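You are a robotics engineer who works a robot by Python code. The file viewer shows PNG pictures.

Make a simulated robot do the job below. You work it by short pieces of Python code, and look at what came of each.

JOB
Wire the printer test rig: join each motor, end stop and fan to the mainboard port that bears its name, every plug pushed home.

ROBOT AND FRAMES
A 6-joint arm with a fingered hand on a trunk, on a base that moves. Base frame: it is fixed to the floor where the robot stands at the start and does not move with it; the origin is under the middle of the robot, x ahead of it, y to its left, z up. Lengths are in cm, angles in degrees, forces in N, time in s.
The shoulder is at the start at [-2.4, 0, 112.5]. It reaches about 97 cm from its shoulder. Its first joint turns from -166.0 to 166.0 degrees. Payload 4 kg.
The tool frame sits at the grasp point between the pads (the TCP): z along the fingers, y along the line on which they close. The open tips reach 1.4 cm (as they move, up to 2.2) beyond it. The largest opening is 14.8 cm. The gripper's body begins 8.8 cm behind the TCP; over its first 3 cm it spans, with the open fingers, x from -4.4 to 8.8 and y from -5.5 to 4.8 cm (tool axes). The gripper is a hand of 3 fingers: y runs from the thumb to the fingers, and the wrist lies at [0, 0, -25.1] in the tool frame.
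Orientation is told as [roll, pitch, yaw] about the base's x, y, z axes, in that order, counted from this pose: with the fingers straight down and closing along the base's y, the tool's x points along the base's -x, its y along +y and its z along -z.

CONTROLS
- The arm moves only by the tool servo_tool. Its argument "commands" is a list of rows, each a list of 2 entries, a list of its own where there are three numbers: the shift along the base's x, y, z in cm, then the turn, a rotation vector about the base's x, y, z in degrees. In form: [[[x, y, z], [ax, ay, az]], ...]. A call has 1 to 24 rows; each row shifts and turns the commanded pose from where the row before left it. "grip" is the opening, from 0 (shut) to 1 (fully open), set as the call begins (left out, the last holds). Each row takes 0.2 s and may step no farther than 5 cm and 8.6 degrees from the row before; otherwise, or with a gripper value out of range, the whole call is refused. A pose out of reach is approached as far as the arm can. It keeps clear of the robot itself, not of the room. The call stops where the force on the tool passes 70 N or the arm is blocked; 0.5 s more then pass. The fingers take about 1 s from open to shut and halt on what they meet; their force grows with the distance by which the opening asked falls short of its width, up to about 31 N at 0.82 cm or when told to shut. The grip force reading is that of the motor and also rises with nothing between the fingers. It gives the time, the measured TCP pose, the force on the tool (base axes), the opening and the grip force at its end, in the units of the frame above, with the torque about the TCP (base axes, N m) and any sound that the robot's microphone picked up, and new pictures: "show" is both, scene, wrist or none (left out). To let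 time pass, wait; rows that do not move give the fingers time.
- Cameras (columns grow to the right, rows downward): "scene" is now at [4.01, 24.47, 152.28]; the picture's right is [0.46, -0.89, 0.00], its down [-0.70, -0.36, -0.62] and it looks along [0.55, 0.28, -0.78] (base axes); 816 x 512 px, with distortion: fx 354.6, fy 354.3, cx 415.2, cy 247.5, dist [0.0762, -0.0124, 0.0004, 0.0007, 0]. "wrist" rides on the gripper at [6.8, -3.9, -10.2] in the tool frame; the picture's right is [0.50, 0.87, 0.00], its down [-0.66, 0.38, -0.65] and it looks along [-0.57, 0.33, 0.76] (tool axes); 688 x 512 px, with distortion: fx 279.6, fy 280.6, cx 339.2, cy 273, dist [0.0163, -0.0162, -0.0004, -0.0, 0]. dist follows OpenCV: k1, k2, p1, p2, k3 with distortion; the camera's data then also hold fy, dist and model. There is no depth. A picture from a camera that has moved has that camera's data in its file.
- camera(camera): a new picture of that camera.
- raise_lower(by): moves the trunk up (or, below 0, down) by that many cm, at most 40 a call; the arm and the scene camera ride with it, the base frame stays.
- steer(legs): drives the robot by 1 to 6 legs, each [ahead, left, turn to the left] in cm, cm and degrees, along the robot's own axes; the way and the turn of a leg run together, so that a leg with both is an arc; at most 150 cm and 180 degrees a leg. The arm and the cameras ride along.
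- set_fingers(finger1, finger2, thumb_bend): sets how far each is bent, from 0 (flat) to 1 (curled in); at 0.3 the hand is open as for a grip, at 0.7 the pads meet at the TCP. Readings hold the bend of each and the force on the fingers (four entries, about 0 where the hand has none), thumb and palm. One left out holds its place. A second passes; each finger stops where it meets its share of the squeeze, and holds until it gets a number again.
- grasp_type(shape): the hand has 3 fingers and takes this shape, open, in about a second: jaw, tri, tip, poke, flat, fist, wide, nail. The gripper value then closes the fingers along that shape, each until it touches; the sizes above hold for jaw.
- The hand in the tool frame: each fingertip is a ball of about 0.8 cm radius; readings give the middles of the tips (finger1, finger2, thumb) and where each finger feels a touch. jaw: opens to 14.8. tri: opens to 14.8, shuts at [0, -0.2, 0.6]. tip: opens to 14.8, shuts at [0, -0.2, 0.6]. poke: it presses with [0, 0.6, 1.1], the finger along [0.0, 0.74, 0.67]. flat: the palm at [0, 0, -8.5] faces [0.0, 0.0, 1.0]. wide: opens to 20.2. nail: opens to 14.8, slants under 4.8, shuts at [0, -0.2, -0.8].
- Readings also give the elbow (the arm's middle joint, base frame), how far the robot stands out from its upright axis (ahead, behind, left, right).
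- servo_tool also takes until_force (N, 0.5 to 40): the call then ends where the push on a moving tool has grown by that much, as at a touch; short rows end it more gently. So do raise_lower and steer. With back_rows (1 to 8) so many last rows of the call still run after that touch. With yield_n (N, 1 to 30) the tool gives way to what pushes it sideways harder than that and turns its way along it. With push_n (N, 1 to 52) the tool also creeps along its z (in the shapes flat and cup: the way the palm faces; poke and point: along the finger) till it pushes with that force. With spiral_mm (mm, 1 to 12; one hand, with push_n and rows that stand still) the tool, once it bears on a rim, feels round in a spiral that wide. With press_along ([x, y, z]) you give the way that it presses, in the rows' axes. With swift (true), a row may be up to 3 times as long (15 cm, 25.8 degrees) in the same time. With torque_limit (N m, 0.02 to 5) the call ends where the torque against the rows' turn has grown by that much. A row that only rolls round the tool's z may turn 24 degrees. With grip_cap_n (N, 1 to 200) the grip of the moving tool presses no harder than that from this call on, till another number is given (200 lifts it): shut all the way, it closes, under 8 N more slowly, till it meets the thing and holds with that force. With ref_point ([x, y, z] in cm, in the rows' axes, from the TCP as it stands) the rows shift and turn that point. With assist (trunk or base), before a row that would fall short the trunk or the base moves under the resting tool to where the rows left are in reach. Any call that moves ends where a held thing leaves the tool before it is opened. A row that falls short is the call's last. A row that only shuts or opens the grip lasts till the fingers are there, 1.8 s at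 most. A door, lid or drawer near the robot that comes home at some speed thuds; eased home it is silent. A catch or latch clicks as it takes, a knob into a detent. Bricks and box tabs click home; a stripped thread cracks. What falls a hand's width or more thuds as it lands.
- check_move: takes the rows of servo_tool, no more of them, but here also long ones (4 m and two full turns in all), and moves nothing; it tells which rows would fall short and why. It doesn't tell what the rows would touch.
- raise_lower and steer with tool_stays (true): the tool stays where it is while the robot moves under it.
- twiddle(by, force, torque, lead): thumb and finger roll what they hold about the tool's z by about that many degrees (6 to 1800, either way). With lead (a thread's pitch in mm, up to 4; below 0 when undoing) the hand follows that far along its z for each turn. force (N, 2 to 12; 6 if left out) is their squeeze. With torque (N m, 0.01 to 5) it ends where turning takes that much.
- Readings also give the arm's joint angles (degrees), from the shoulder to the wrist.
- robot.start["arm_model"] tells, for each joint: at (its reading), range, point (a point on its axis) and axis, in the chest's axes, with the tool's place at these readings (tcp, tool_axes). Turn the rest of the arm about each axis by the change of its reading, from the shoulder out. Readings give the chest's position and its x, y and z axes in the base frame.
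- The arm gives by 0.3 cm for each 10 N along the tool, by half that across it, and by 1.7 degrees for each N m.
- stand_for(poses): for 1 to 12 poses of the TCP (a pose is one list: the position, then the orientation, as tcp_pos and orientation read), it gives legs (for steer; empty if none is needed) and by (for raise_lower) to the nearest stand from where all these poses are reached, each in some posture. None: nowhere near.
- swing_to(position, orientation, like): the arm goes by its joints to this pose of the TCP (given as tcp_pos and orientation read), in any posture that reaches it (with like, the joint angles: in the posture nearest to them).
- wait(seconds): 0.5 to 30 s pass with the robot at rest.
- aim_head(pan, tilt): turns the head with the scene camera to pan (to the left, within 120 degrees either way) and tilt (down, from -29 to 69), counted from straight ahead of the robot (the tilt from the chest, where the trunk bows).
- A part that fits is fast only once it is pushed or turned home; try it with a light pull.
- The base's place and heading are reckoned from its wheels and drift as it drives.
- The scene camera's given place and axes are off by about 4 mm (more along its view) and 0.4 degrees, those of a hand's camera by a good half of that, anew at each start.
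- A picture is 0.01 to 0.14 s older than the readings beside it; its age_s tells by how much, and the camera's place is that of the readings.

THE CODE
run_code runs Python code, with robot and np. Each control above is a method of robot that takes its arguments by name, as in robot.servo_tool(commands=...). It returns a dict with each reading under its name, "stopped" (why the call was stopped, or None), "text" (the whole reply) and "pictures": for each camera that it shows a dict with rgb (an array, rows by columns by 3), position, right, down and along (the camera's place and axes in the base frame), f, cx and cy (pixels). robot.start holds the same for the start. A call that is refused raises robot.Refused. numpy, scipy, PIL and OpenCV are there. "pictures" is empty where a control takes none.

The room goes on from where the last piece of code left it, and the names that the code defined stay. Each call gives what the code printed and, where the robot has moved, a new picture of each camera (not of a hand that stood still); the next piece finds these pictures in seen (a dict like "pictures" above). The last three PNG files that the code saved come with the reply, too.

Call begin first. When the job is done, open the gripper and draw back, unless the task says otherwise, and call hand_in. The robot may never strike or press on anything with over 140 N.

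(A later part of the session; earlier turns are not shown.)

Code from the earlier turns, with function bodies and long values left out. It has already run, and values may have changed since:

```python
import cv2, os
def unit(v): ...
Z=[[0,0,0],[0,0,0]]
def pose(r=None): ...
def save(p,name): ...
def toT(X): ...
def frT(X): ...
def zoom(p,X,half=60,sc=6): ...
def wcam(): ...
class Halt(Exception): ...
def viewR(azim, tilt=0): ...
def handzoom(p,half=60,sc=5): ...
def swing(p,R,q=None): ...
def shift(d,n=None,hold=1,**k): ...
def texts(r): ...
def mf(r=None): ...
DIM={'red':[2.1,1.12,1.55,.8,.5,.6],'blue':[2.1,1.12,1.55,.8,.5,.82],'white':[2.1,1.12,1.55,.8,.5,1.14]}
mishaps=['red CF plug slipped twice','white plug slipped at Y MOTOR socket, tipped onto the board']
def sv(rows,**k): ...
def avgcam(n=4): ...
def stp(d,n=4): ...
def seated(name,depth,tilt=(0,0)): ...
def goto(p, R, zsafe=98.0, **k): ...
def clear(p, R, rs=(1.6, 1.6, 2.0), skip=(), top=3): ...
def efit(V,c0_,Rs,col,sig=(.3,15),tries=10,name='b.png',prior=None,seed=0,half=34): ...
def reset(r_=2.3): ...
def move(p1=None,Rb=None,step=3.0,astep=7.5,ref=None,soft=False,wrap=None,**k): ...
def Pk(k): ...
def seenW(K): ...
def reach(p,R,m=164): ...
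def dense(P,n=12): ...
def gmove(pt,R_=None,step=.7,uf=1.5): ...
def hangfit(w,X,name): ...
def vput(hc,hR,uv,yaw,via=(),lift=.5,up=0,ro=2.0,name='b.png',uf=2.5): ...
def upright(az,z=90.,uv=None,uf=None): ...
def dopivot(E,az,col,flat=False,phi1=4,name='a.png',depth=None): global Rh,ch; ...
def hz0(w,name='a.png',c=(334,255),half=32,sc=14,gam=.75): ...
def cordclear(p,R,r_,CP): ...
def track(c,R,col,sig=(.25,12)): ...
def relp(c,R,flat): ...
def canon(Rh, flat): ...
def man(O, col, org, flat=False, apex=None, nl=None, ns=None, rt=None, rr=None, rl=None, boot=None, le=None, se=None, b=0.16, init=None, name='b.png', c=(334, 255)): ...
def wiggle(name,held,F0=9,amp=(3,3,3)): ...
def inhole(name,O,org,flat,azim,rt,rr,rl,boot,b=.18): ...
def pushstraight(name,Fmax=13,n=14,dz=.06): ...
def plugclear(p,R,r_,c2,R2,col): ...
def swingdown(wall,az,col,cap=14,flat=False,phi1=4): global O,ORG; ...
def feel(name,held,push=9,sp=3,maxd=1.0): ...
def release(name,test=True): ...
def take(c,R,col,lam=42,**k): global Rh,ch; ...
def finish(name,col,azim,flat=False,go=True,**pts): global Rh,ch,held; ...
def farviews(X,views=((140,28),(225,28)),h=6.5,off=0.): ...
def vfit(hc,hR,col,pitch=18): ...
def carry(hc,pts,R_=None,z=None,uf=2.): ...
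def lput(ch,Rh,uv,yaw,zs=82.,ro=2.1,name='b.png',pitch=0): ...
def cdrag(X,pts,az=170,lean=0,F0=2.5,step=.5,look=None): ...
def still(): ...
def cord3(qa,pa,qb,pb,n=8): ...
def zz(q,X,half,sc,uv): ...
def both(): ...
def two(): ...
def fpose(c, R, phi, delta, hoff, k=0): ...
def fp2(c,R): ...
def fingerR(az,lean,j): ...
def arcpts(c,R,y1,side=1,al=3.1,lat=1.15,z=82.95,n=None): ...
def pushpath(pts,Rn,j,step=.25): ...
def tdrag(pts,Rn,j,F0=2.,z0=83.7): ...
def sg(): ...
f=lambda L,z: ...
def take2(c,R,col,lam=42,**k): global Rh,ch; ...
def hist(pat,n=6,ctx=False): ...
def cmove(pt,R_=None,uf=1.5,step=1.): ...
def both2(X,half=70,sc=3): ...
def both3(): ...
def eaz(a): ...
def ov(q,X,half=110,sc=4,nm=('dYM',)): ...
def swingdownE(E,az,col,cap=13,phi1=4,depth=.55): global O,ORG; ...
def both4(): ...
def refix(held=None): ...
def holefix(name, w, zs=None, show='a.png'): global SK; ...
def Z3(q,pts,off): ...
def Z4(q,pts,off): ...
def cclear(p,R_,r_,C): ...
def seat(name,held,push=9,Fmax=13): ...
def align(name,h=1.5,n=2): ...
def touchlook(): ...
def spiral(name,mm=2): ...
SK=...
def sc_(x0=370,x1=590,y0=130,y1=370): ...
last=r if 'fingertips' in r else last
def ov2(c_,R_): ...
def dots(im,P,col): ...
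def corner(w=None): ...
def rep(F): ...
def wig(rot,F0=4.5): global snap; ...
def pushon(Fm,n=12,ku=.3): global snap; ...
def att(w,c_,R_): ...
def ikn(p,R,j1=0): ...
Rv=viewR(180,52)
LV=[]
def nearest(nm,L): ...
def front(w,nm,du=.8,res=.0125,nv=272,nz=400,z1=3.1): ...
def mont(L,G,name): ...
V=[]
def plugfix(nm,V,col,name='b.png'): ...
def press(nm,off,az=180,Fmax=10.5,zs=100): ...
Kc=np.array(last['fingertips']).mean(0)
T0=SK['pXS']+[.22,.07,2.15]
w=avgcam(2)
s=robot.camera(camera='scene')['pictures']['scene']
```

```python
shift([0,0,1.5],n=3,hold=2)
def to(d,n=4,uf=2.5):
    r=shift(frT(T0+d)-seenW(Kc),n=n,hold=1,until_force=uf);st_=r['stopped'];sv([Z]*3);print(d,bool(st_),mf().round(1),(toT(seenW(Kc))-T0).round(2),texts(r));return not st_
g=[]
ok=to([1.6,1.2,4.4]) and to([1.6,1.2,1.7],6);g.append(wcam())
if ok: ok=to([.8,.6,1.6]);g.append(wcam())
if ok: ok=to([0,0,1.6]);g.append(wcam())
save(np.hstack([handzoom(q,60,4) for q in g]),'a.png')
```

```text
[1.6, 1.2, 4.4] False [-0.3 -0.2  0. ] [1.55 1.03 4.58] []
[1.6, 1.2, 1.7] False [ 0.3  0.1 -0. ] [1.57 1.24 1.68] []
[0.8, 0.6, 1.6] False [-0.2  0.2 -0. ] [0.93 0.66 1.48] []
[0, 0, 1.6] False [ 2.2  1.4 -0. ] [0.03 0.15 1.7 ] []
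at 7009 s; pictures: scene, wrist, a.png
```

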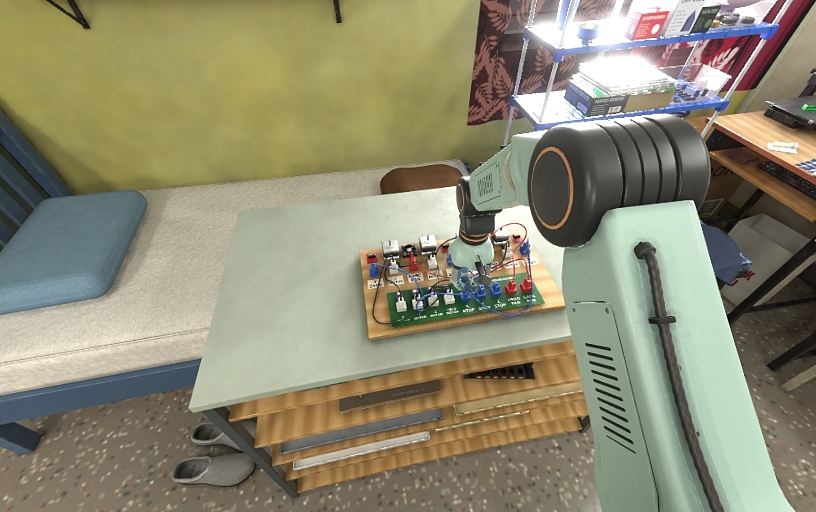

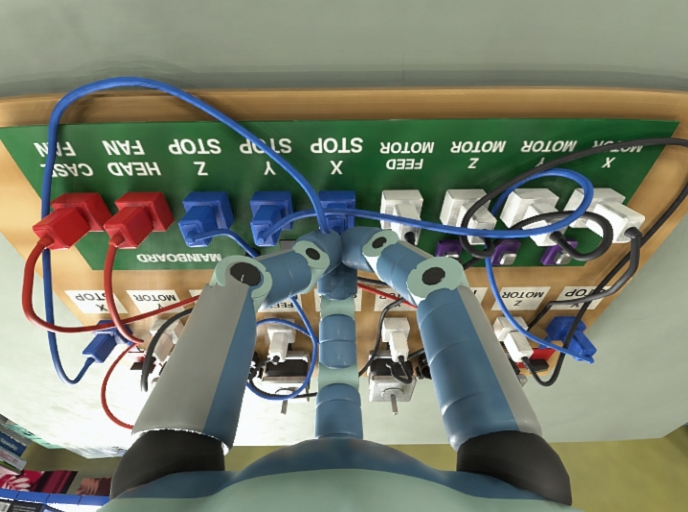

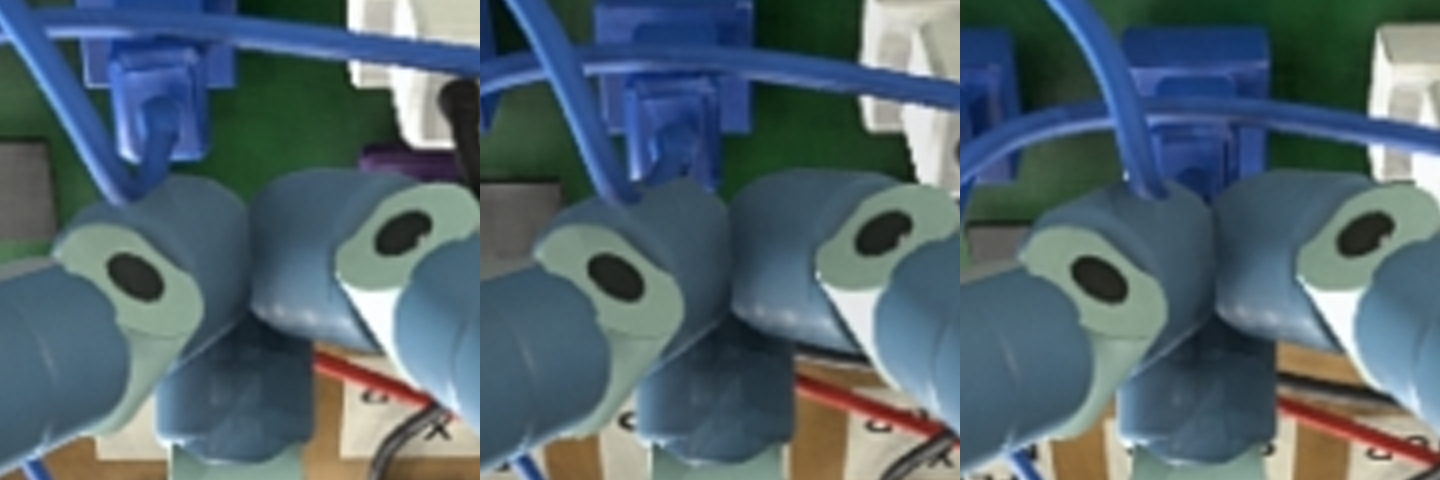

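```python
out=[]
for i in range(16):
    F=mf();F=stp([*np.clip((F[:2]-[1.,.6])*.015,-.04,.04),-.1],2);out.append((F.round(1).tolist(),(toT(seenW(Kc))-T0).round(2).tolist(),*texts(last)))
    if F[2]>9.5 or np.hypot(*F[:2])>4.5: break
g=[wcam()];print(*out,sep='\n')
shift(frT([.15,.1,.6]),n=3);shift(frT([.8,.6,.6]),n=3,hold=2);g.append(wcam());r=shift([0,0,100-pose()[0][2]],until_force=2.,hold=3);print(r['stopped'],texts(r));g.append(wcam())
save(np.hstack([handzoom(q,60,4) for q in g]),'a.png')
```

```text
([1.0, 0.8, 1.8], [-0.07, 0.03, 1.67])
([0.9, 1.1, 1.9], [0.14, 0.05, 1.51])
([0.5, -0.1, 2.7], [0.14, 0.06, 1.49])
([1.1, -0.1, 3.2], [0.04, 0.05, 1.42])
([1.0, 0.3, 4.0], [0.04, 0.05, 1.38])
([0.7, -0.1, 2.7], [0.03, 0.02, 1.28])
([1.0, -0.3, 4.3], [0.03, 0.06, 1.21])
([0.9, 0.4, 6.6], [0.06, 0.07, 1.15])
([-0.0, 0.4, 6.9], [0.06, 0.07, 1.15])
([-0.0, 0.6, 9.7], [-0.01, 0.12, 1.08])
None []
at 7025 s; pictures: scene, wrist, a.png
```

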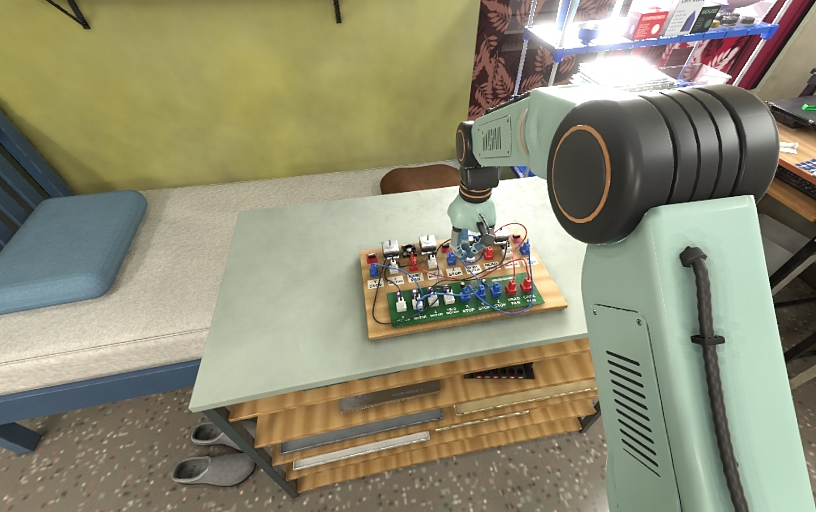

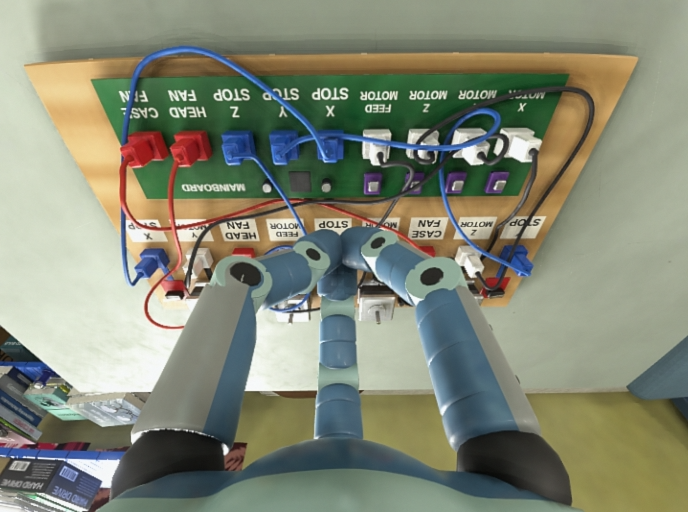

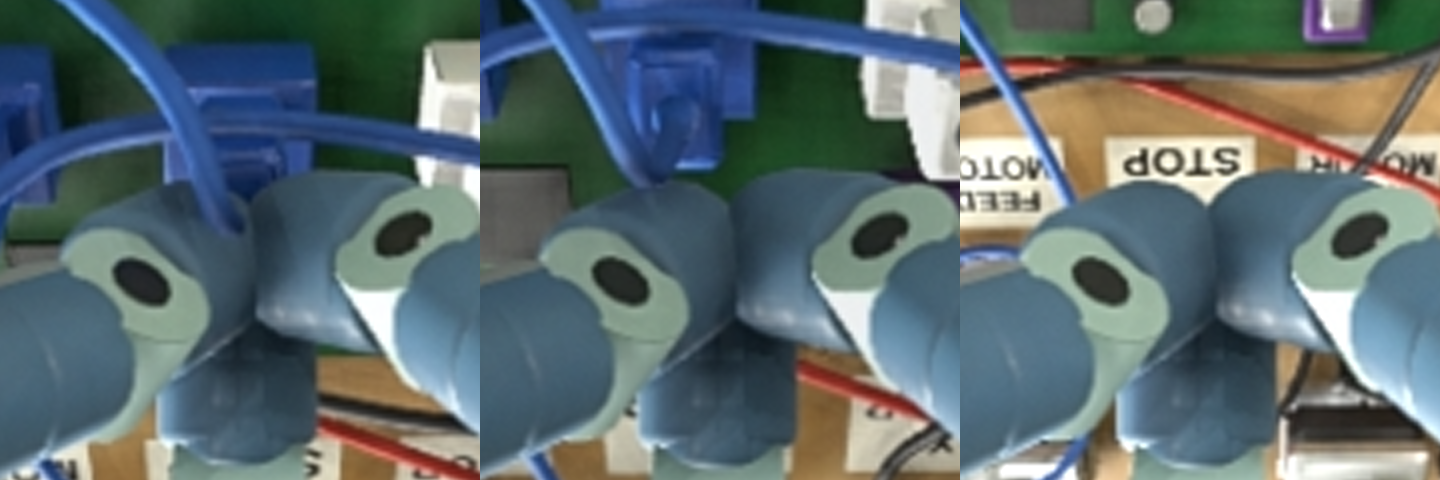

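```python
shift([0,0,6]);reset(3.5)
swing(frT([48,21,106]),viewR(180,50),q=[2,5,0,135,-5,-18,-56]);Rv=viewR(180,52)
move(frT([49,20,96.5]),Rv,step=1.5,wrap=0,until_force=3.);sv([Z]*3);wA=avgcam(6)
save(np.hstack([front(LV[3],'pXS'),front(wA,'pXS'),front(LV[3],'pYS'),front(wA,'pYS'),front(wA,'pZS')]),'a.png')
Rv=viewR(180,55);LD=[]
move(frT([50,20,101]),Rv,step=1.5,wrap=0,until_force=3.)
for v in (20,11,2,11,29,38):
    move(frT([57,v,101]),Rv,step=1.5,wrap=0,until_force=3.);sv([Z]*3);LD.append(avgcam(6))
mont(LD,(('dXM','dYM','dZM','dFM','dXM'),('dXS','dYS','dZS','dHF','dCF')),'b.png')
```

```text
at 7072 s; pictures: scene, wrist, a.png, b.png
```

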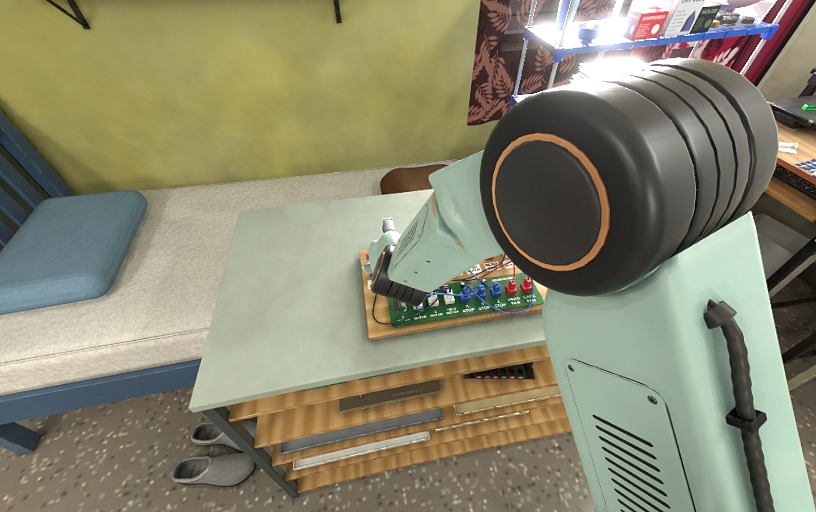

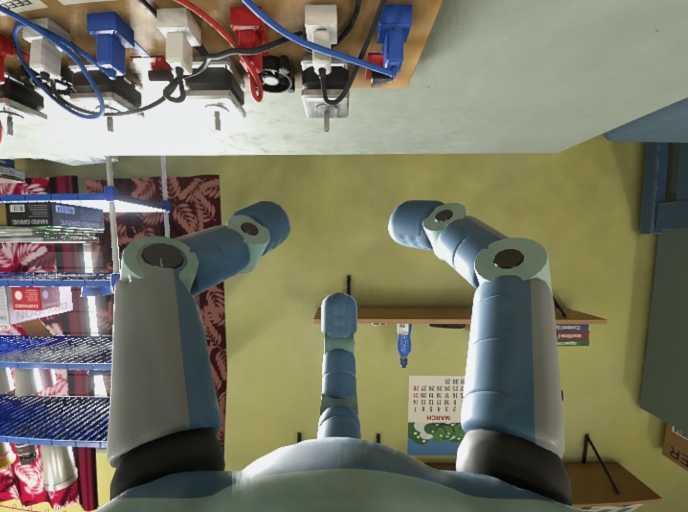

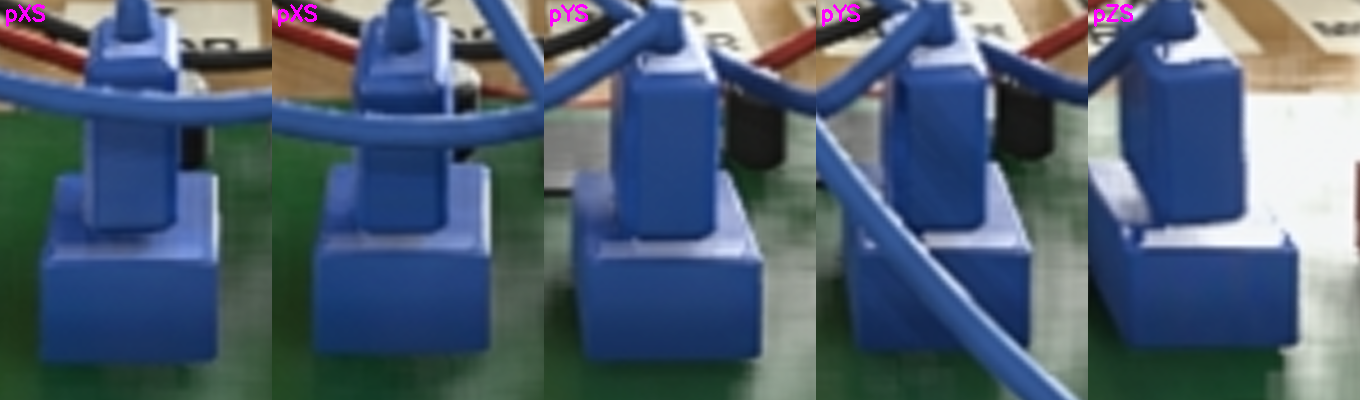

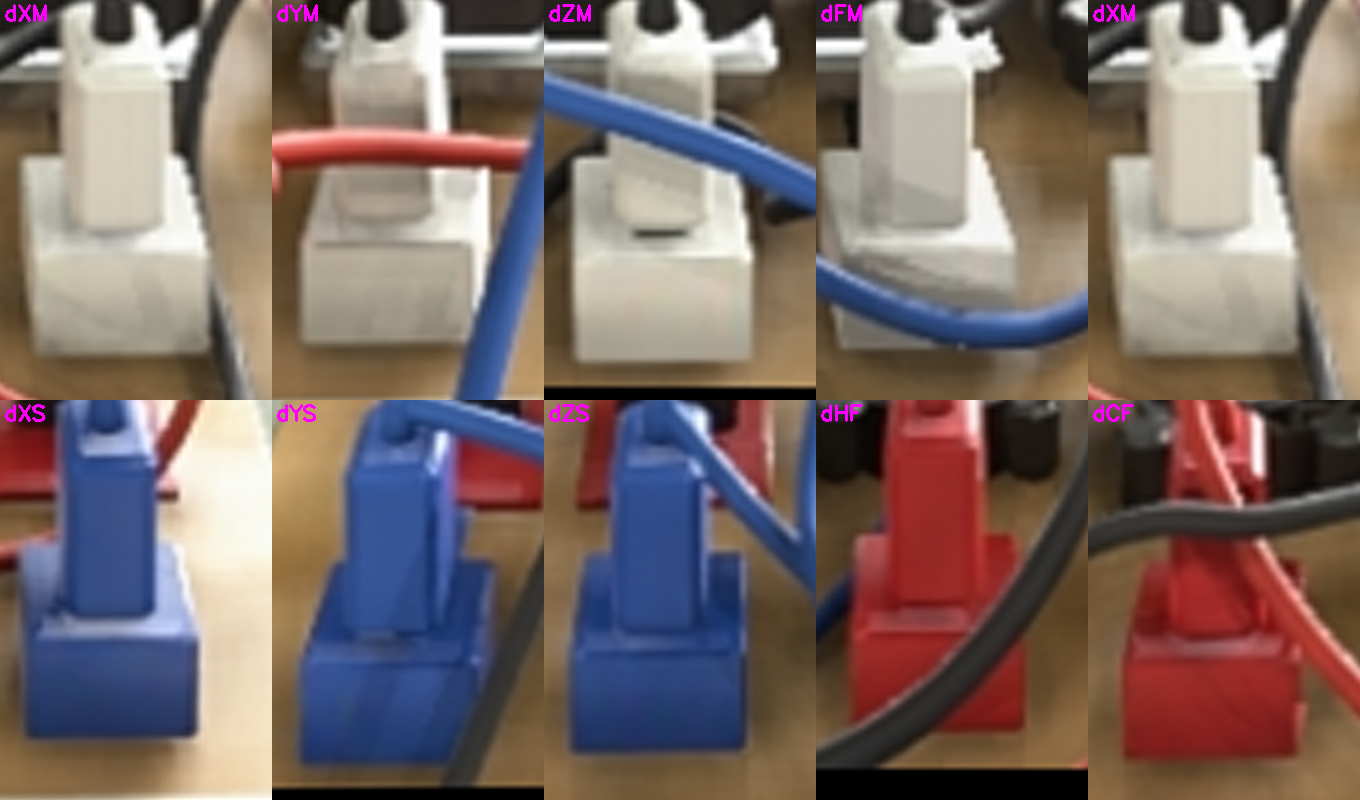

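```python
move(frT([52,28,104]),viewR(180,52),step=2,wrap=0,until_force=3.);move(frT([48,21,106]),viewR(180,50),step=2,wrap=0,until_force=3.)
swing(frT([53,21,106]),viewR(180,0));print(last['joint angles'])
sv([Z]*7,grip=0.,grip_cap_n=6);Kc=np.array(last['fingertips']).mean(0)
for nm in SK:
    o=[]
    for az in (180,120,240):
        R_=viewR(az,0);p_=frT(SK[nm]+[.1,.08,2.15+1.0])-R_@Kc;o.append((az,bool(reach(p_,R_)),clear(p_,R_,(.8,.8,.8),skip=(nm,nm+'plug'),top=1)[0]))
    print(nm,o)
```

```text
[1.2, 26.2, 0.0, 81.9, 0.1, 64.7, -61.4]
pXM [(180, True, (1.7, 'pYMplug', 'th2')), (120, True, (1.71, 'pYMplug', 'f22')), (240, True, (1.7, 'pYMplug', 'th2'))]
pYM [(180, True, (1.53, 'pXMplug', 'f11')), (120, True, (1.55, 'pXMplug', 'f11')), (240, True, (1.55, 'pXMplug', 'f21'))]
pZM [(180, True, (1.53, 'pYMplug', 'f11')), (120, True, (1.55, 'pYMplug', 'f11')), (240, True, (1.55, 'pYMplug', 'f21'))]
pFM [(180, True, (1.53, 'pZMplug', 'f11')), (120, True, (1.55, 'pZMplug', 'f11')), (240, True, (1.55, 'pZMplug', 'f21'))]
pXS [(180, True, (1.53, 'pFMplug', 'f11')), (120, True, (1.55, 'pFMplug', 'f11')), (240, True, (1.55, 'pFMplug', 'f21'))]
pYS [(180, True, (1.53, 'pXSplug', 'f11')), (120, True, (1.55, 'pXSplug', 'f11')), (240, True, (1.55, 'pXSplug', 'f21'))]
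pZS [(180, True, (1.53, 'pYSplug', 'f11')), (120, True, (1.55, 'pYSplug', 'f11')), (240, True, (1.55, 'pYSplug', 'f21'))]
pHF [(180, True, (1.53, 'pZSplug', 'f11')), (120, True, (1.55, 'pZSplug', 'f11')), (240, True, (1.55, 'pZSplug', 'f21'))]
pCF [(180, True, (1.53, 'pHFplug', 'f11')), (120, True, (1.55, 'pHFplug', 'f11')), (240, True, (1.55, 'pHFplug', 'f21'))]
dYS [(180, True, (2.63, 'dZMplug', 'th3')), (120, True, (2.65, 'dZMplug', 'f23')), (240, True, (2.64, 'dZMplug', 'th3'))]
dZM [(180, True, (1.75, 'dZMmotor', 'f22')), (120, True, (2.5, 'dZMmotor', 'f12')), (240, True, (2.49, 'dYSplug', 'f23'))]
dCF [(180, True, (2.45, 'dZMplug', 'f13')), (120, True, (2.51, 'dZMplug', 'f13')), (240, True, (2.49, 'dZMplug', 'f23'))]
dXM [(180, True, (1.75, 'dXMmotor', 'f22')), (120, True, (2.5, 'dXMmotor', 'f12')), (240, True, (2.49, 'dCFplug', 'f23'))]
dZS [(180, True, (2.45, 'dXMplug', 'f13')), (120, True, (2.51, 'dXMplug', 'f13')), (240, True, (2.49, 'dXMplug', 'f23'))]
dFM [(180, True, (1.75, 'dFMmotor', 'f22')), (120, True, (2.5, 'dFMmotor', 'f12')), (240, True, (2.49, 'dZSplug', 'f23'))]
dHF [(180, True, (2.45, 'dFMplug', 'f13')), (120, True, (2.51, 'dFMplug', 'f13')), (240, True, (2.49, 'dFMplug', 'f23'))]
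dYM [(180, True, (1.75, 'dYMmotor', 'f22')), (120, True, (2.5, 'dYMmotor', 'f12')), (240, True, (2.49, 'dHFplug', 'f23'))]
dXS [(180, False, (2.45, 'dYMplug', 'f13')), (120, False, (2.51, 'dYMplug', 'f13')), (240, False, (2.49, 'dYMplug', 'f23'))]
at 7086 s; pictures: scene, wrist
```

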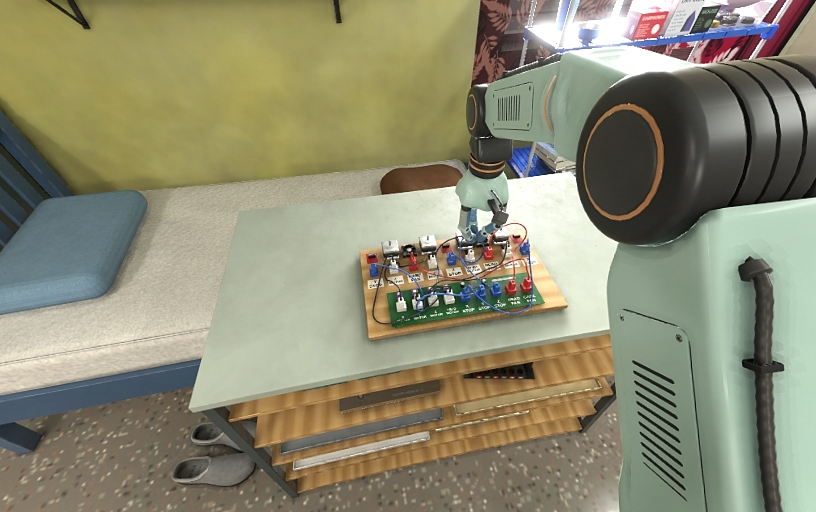

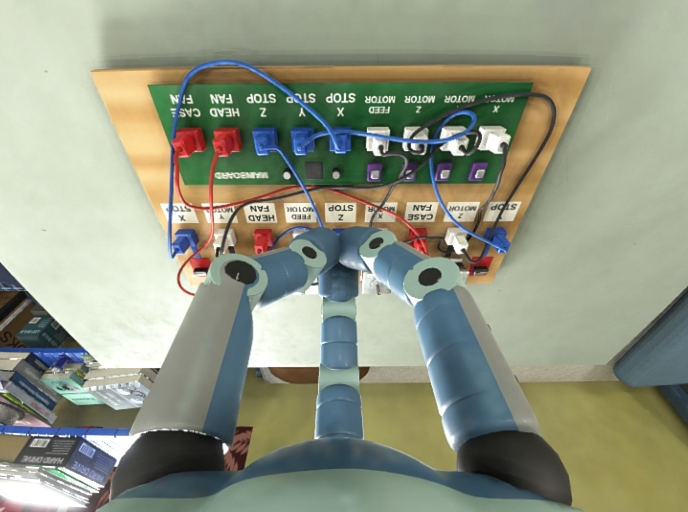

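```python
def press2(nm,app=None,az=180,Fmax=11.,off=(.12,.08),zs=101,lean=0):
    global T0
    R_=viewR(az,lean);T0=SK[nm]+[off[0],off[1],2.15];a=np.zeros(2) if app is None else 1.9*unit(np.array(app,float));g=[]
    goto(frT([*(T0[:2]+a),zs])-R_@Kc,R_,zsafe=104)
    ok=move(frT(T0+[*a,4.4])-R_@Kc,R_,step=1.,wrap=0,soft=True,until_force=2.5);sv([Z]*3)
    def to(d,n=4):
        r=shift(frT(T0+d)-seenW(Kc),n=n,hold=1,until_force=2.5);s_=r['stopped'];sv([Z]*3)
        if s_: print(' stopped going to',np.round(d,1),mf().round(1),(toT(seenW(Kc))-T0).round(2))
        return not s_
    ok=ok and to([*a,1.7],6);g.append(wcam())
    if ok and app is not None: ok=to([*(a*.5),1.65]);to([*(a*.1),1.65]) if ok else 0
    e=toT(seenW(Kc))-T0;out=[]
    if np.hypot(*e[:2])<.55 and e[2]<2.2:
        for i in range(18):
            F=mf();e=toT(seenW(Kc))-T0;d=np.clip(F[:2]*.012-e[:2]*.12,-.05,.05);F=stp([*d,-.1],2);out.append((round(float(F[2]),1),round(float(e[2]),2),*texts(last)))
            if F[2]>Fmax or np.hypot(*F[:2])>4.5: break
        print(nm,out,F.round(1),(toT(seenW(Kc))-T0).round(2))
    else: print(nm,'not pressed',e.round(2))
    g.append(wcam());shift(frT([*(a*.1),.6]),n=3);r=shift(frT([*(a*.4),.6]),n=3,hold=2);t=texts(r)
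    r=shift([0,0,zs-pose()[0][2]],until_force=2.,hold=3);print('  up',r['stopped'],t,texts(r))
    if r['stopped']: raise Halt('caught on the way up')
    g.append(wcam());return np.hstack([handzoom(g[0],60,3),handzoom(g[1],60,3),cv2.resize(g[2]['rgb'][40:400,110:570],(460,360))])
print(reach(frT(SK['dYS']+[0,0,15]),viewR(180,0)),reach(frT(SK['dYS']+[0,0,15]),viewR(180,6)))
A1=press2('dYS',None,lean=5);A2=press2('dZM',(.4,-1),az=240,lean=0);save(np.vstack([A1,A2]),'a.png')
```

```text
False True
dYS [(-0.3, 1.78), (0.2, 1.65), (0.1, 1.55), (0.8, 1.46), (2.3, 1.45), (3.6, 1.35), (4.2, 1.28), (5.4, 1.29), (5.7, 1.17), (6.8, 1.14), (7.6, 1.13), (8.7, 1.05), (12.0, 1.03)] [ 0.4  0.5 12. ] [ 0.   -0.01  1.01]
  up None [] []
dZM [(0.9, 1.52), (3.0, 1.48), (3.2, 1.41), (4.1, 1.41), (5.5, 1.36), (7.1, 1.28), (6.9, 1.18), (8.6, 1.19), (10.1, 1.14), (11.3, 1.07)] [ 0.5 -1.  11.3] [0.05 0.05 1.06]
  up None [] []
at 7140 s; pictures: scene, wrist, a.png
```

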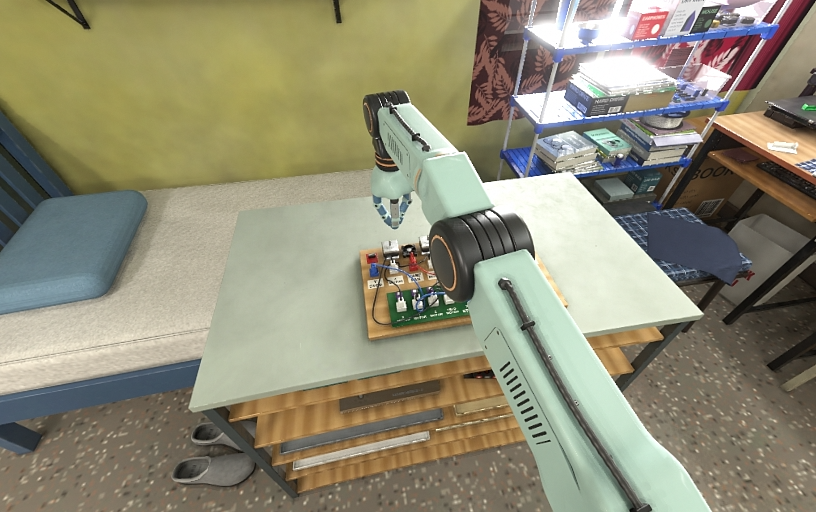

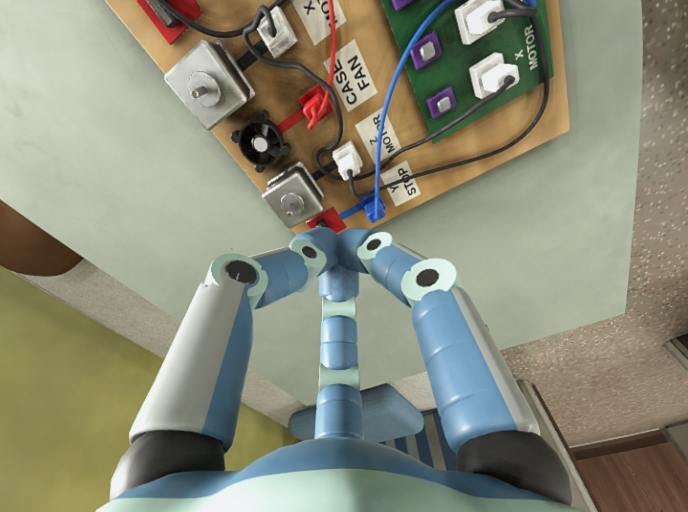

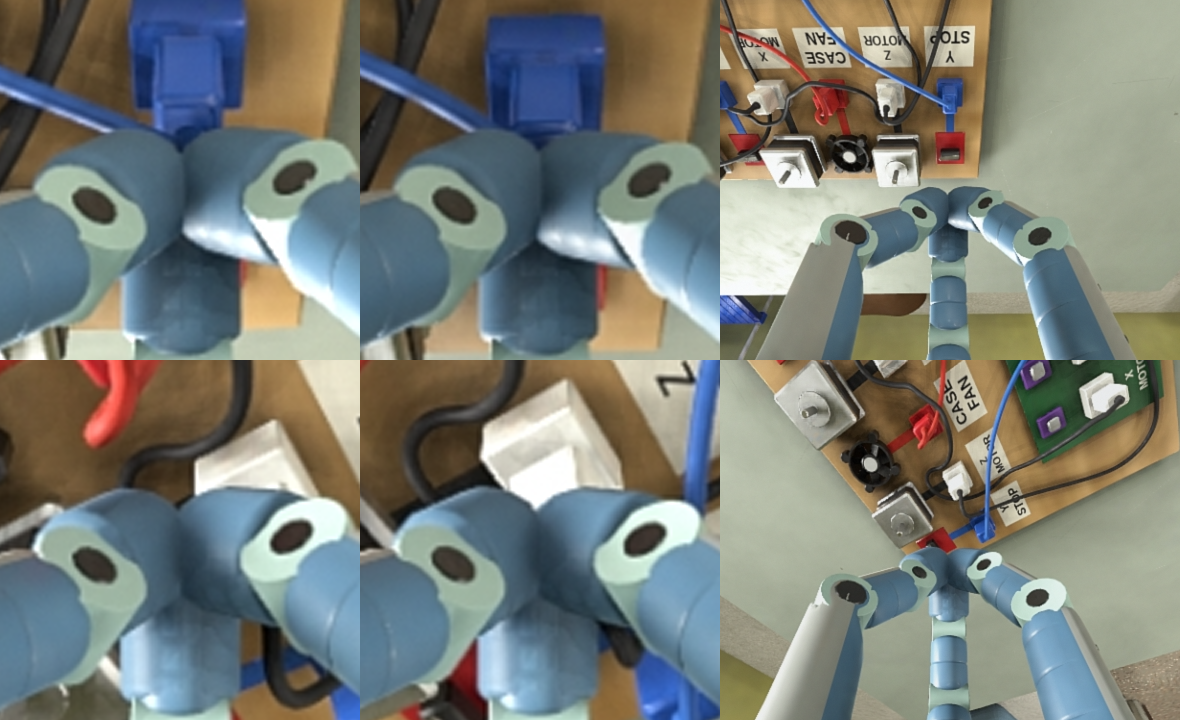

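```python
A1=press2('dXM',(-.2,1));A2=press2('dHF',(-.6,1),lean=3);A3=press2('pZS',None);save(np.vstack([A1,A2,A3]),'a.png')
```

```text
stopped going to [-0.4  1.9  1.7] [-0.1  0.4  1. ] [-0.36  1.65  2.49]
dXM not pressed [-0.36  1.65  2.49]
  up None [] []
dHF [(0.5, 1.44), (1.8, 1.4), (3.3, 1.46), (3.5, 1.29), (4.2, 1.32), (5.2, 1.22), (5.5, 1.24), (6.7, 1.22), (7.6, 1.15), (7.8, 1.1), (11.6, 1.07)] [-2.4  1.5 11.6] [-0.23  0.12  1.03]
  up None [] []
pZS [(0.0, 1.77), (0.2, 1.6), (0.6, 1.44), (0.7, 1.34), (1.5, 1.31), (3.9, 1.13), (4.3, 1.09), (6.8, 1.09), (7.5, 1.15), (10.3, 0.92), (12.7, 1.07)] [-0.4  0.4 12.7] [0.03 0.05 1.05]
  up None [] []
at 7209 s; pictures: scene, wrist, a.png
```

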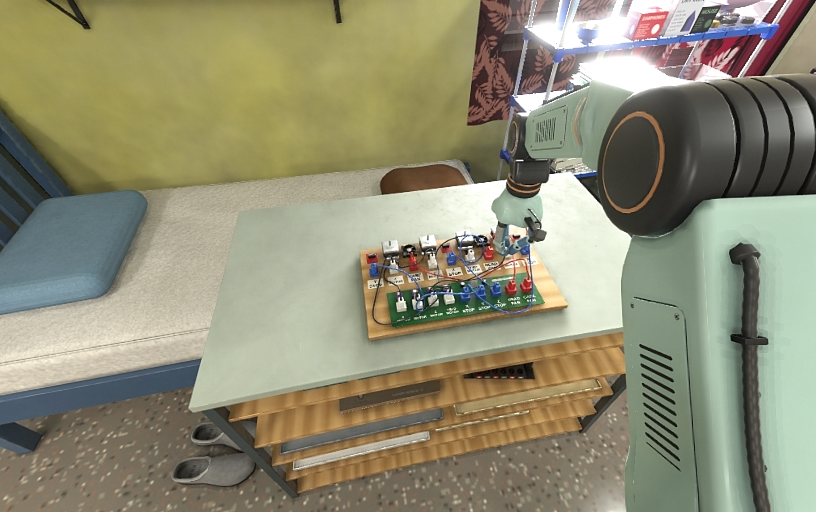

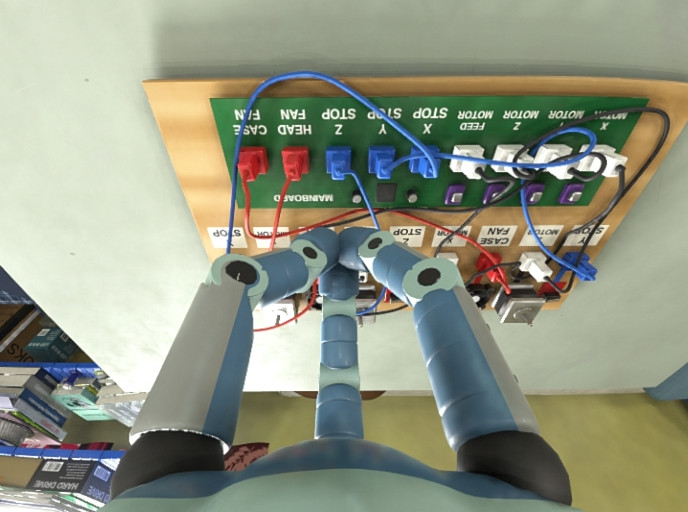

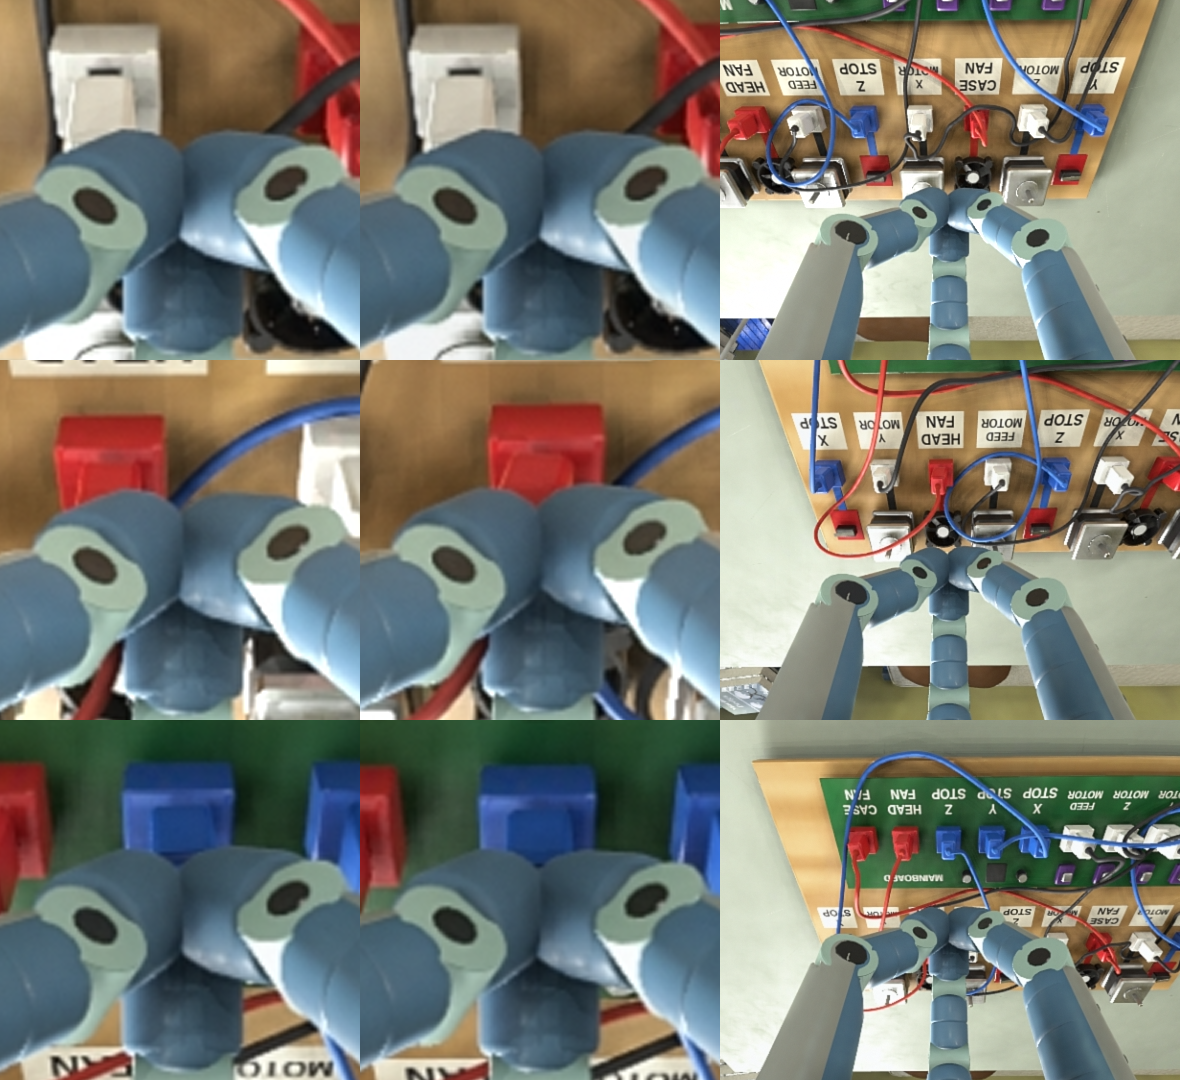

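```python
mishaps.append('finger leaned on X MOTOR cord loop (<3 N) and tipped that seated plug a little; pressed home again')
V=[]
for az,ln,q in ((180,25,(66,26.2,97)),(130,20,(66,26.2,97)),(230,20,(66,26.2,97))):
    R_=viewR(az,ln);p_=frT(q)
    if reach(p_,R_): goto(p_+[0,0,4],R_,zsafe=104);move(p_,R_,step=1.,until_force=2.5);V.append(avgcam(3))
save(np.hstack([zoom(w,frT(SK['dXM']+[0,0,2.2]),58,4)[0] for w in V]),'a.png');print(DIM)
```

```text
{'red': [2.1, 1.17, 1.6, 0.8, 0.5, 0.6], 'blue': [2.1, 1.17, 1.6, 0.8, 0.5, 0.82], 'white': [2.1, 1.17, 1.6, 0.8, 0.5, 1.14]}
at 7222 s; pictures: scene, wrist, a.png
```

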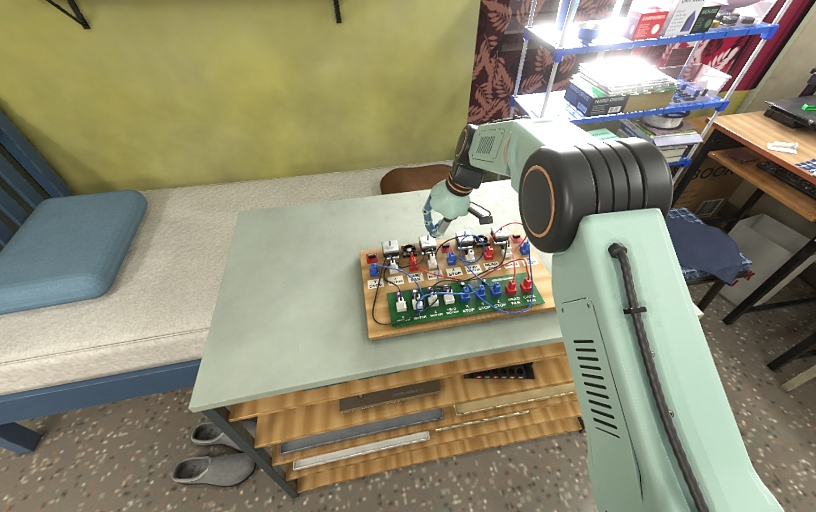

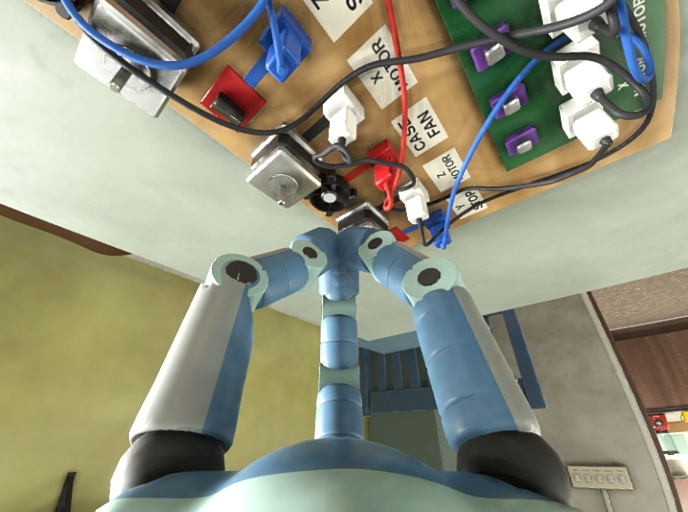

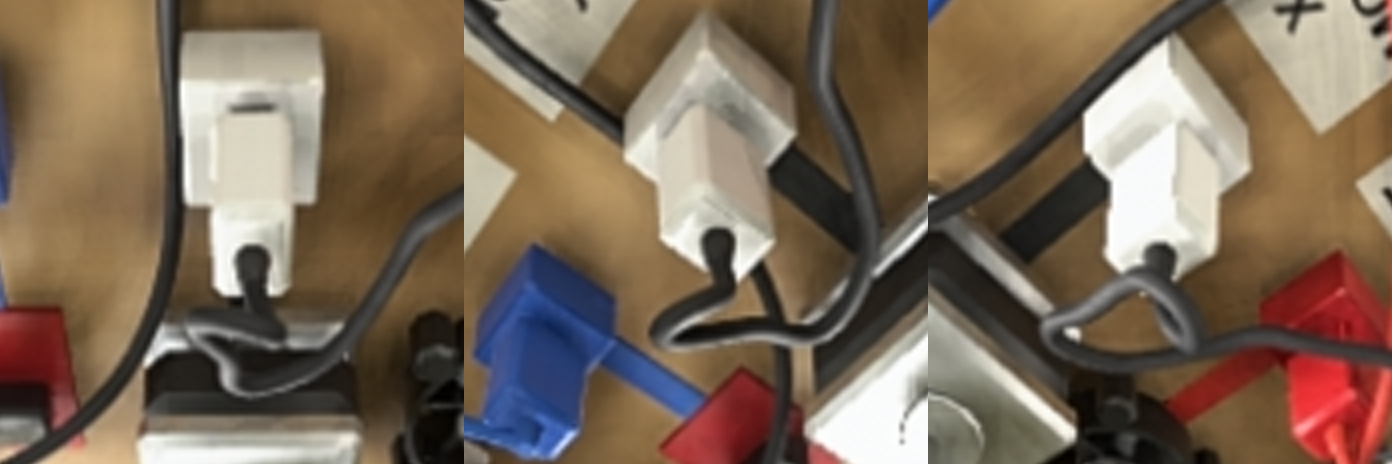

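```python
shift([0,0,5]);print([reach(frT(SK['dXM']+[0,0,z]),viewR(255,0)) for z in (3,16)])
A1=press2('dXM',(-1,-.3),az=255,off=(0.,.08),Fmax=12)
R_=viewR(180,25);goto(frT([66,26.2,101]),R_,zsafe=104);move(frT([66,26.2,97]),R_,step=1.,until_force=2.5);w=avgcam(3)
save(A1,'a.png');save(np.hstack([zoom(q,frT(SK['dXM']+[0,0,2.2]),58,4)[0] for q in (V[0],w)]),'b.png')
```

```text
[np.True_, np.True_]
dXM [(0.1, 1.64), (0.8, 1.53), (0.7, 1.42), (0.8, 1.35), (1.2, 1.3), (2.7, 1.2), (3.5, 1.17), (5.6, 1.12), (7.1, 1.12), (9.7, 1.08), (11.2, 1.09), (13.2, 1.05)] [-3.   0.8 13.2] [-0.05  0.11  1.02]
  up None [] []
at 7257 s; pictures: scene, wrist, a.png, b.png
```

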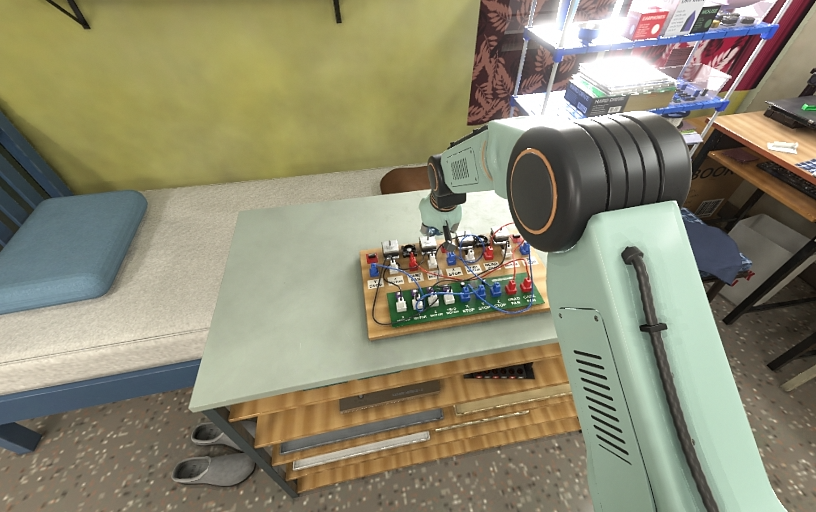

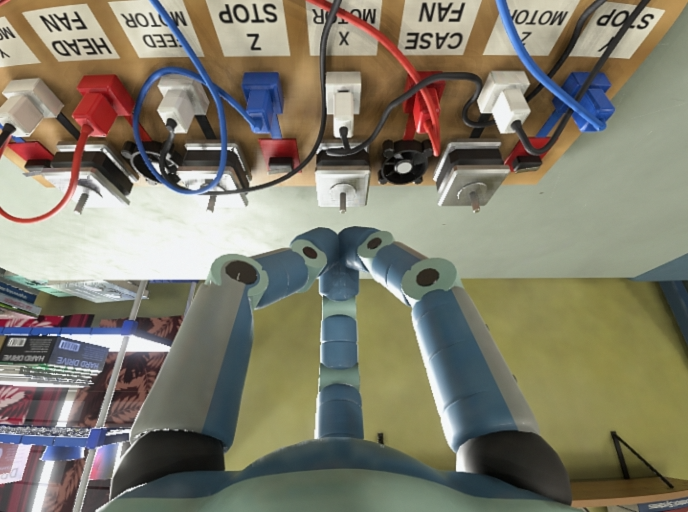

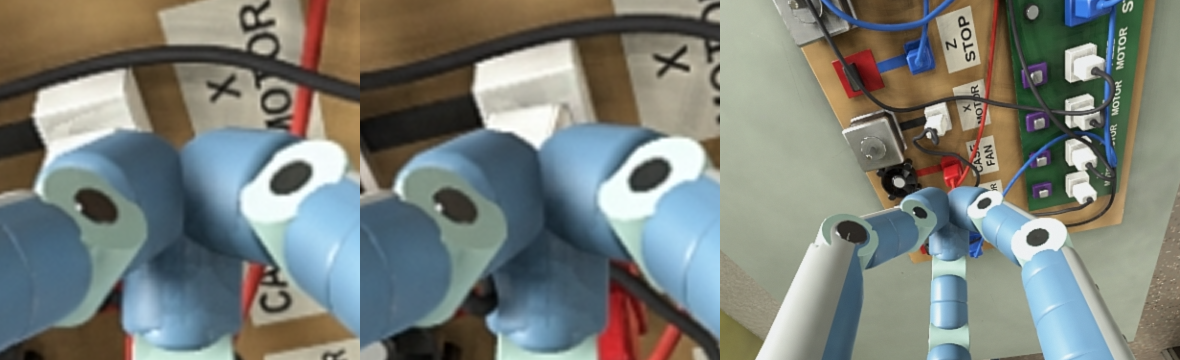

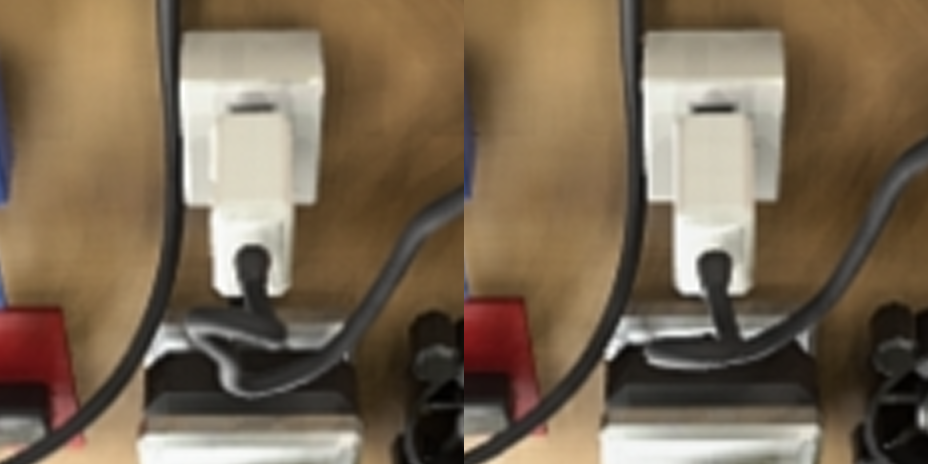

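```python
def press3(nm,app,az,Ft=(0,0),Fmax=12.,off=(.05,.08),zs=101,lean=0):
    global T0
    R_=viewR(az,lean);T0=SK[nm]+[off[0],off[1],2.15];a=np.zeros(2) if app is None else 1.9*unit(np.array(app,float));g=[];Ft=np.array(Ft,float)
    if pose()[0][2]<zs-1: shift([0,0,zs-pose()[0][2]],until_force=2.)
    goto(frT([*(T0[:2]+a),zs])-R_@Kc,R_,zsafe=104)
    ok=move(frT(T0+[*a,4.4])-R_@Kc,R_,step=1.,wrap=0,soft=True,until_force=2.);sv([Z]*3)
    def to(d,n=4):
        r=shift(frT(T0+d)-seenW(Kc),n=n,hold=1,until_force=2.2);s_=r['stopped'];sv([Z]*3)
        if s_: print(' stopped going to',np.round(d,1),mf().round(1),(toT(seenW(Kc))-T0).round(2))
        return not s_
    ok=ok and to([*a,1.7],6);g.append(wcam())
    if ok and app is not None: ok=to([*(a*.5),1.65]);to([*(a*.1),1.65]) if ok else 0
    e=toT(seenW(Kc))-T0;out=[]
    if np.hypot(*e[:2])<.55 and e[2]<2.2:
        k=0
        for i in range(26):
            F=mf();e=toT(seenW(Kc))-T0
            d=np.clip((F[:2]-Ft)*.025,-.07,.07) if F[2]>3 else np.clip(F[:2]*.012-e[:2]*.12,-.05,.05)
            d=np.where((np.abs(e[:2])>.55)&(d*e[:2]>0),0,d)
            F=stp([*d,np.clip((F[2]-Fmax-.5)/25,-.1,.05)],3);out.append((F.round(1).tolist(),*texts(last)))
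            k+=F[2]>Fmax-1.5
            if k>=2 and np.hypot(*(F[:2]-Ft))<.9 or k>=6 or np.hypot(*F[:2])>5: break
        print(nm,out,(toT(seenW(Kc))-T0).round(2))
    else: print(nm,'not pressed',e.round(2))
    g.append(wcam());shift([0,0,.5],n=3);r=shift(frT([*(a*.3),.6]),n=3,hold=2);t=texts(r)
    r=shift([0,0,zs-pose()[0][2]],until_force=2.,hold=3);print('  up',r['stopped'],t,texts(r))
    if r['stopped']: raise Halt('caught on the way up')
    g.append(wcam());return np.hstack([handzoom(g[0],60,3),handzoom(g[1],60,3),cv2.resize(g[2]['rgb'][40:400,110:570],(460,360))])
A1=press3('dXM',(-1,-.3),255,Ft=(1.2,0),off=(-.1,.08));w0=w
R_=viewR(180,25);goto(frT([66,26.2,101]),R_,zsafe=104);move(frT([66,26.2,97]),R_,step=1.,until_force=2.5);w=avgcam(3)
save(A1,'a.png');save(np.hstack([zoom(q,frT(SK['dXM']+[0,0,2.2]),58,4)[0] for q in (w0,w)]),'b.png')
```

```text
dXM [([-0.7, -0.5, 0.3],), ([-0.3, -0.1, 1.2],), ([-0.9, -0.0, 1.4],), ([-0.3, -0.1, 1.7],), ([-1.0, 0.0, 2.3],), ([-1.4, -0.5, 2.6],), ([-0.9, -0.9, 3.8],), ([-0.3, -0.5, 4.5],), ([-0.4, 0.7, 6.0],), ([-0.4, 0.3, 9.0],), ([-0.5, 0.7, 9.1],), ([-0.7, 0.0, 9.8],), ([-1.4, -0.3, 11.3],), ([-0.9, 0.7, 11.3],), ([-0.3, -1.3, 12.3],), ([0.0, -1.2, 11.3],), ([0.2, 0.3, 12.5],), ([0.3, 0.5, 12.0],)] [-0.46 -0.1   0.86]
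  up None [] []
at 7302 s; pictures: scene, wrist, a.png, b.png
```

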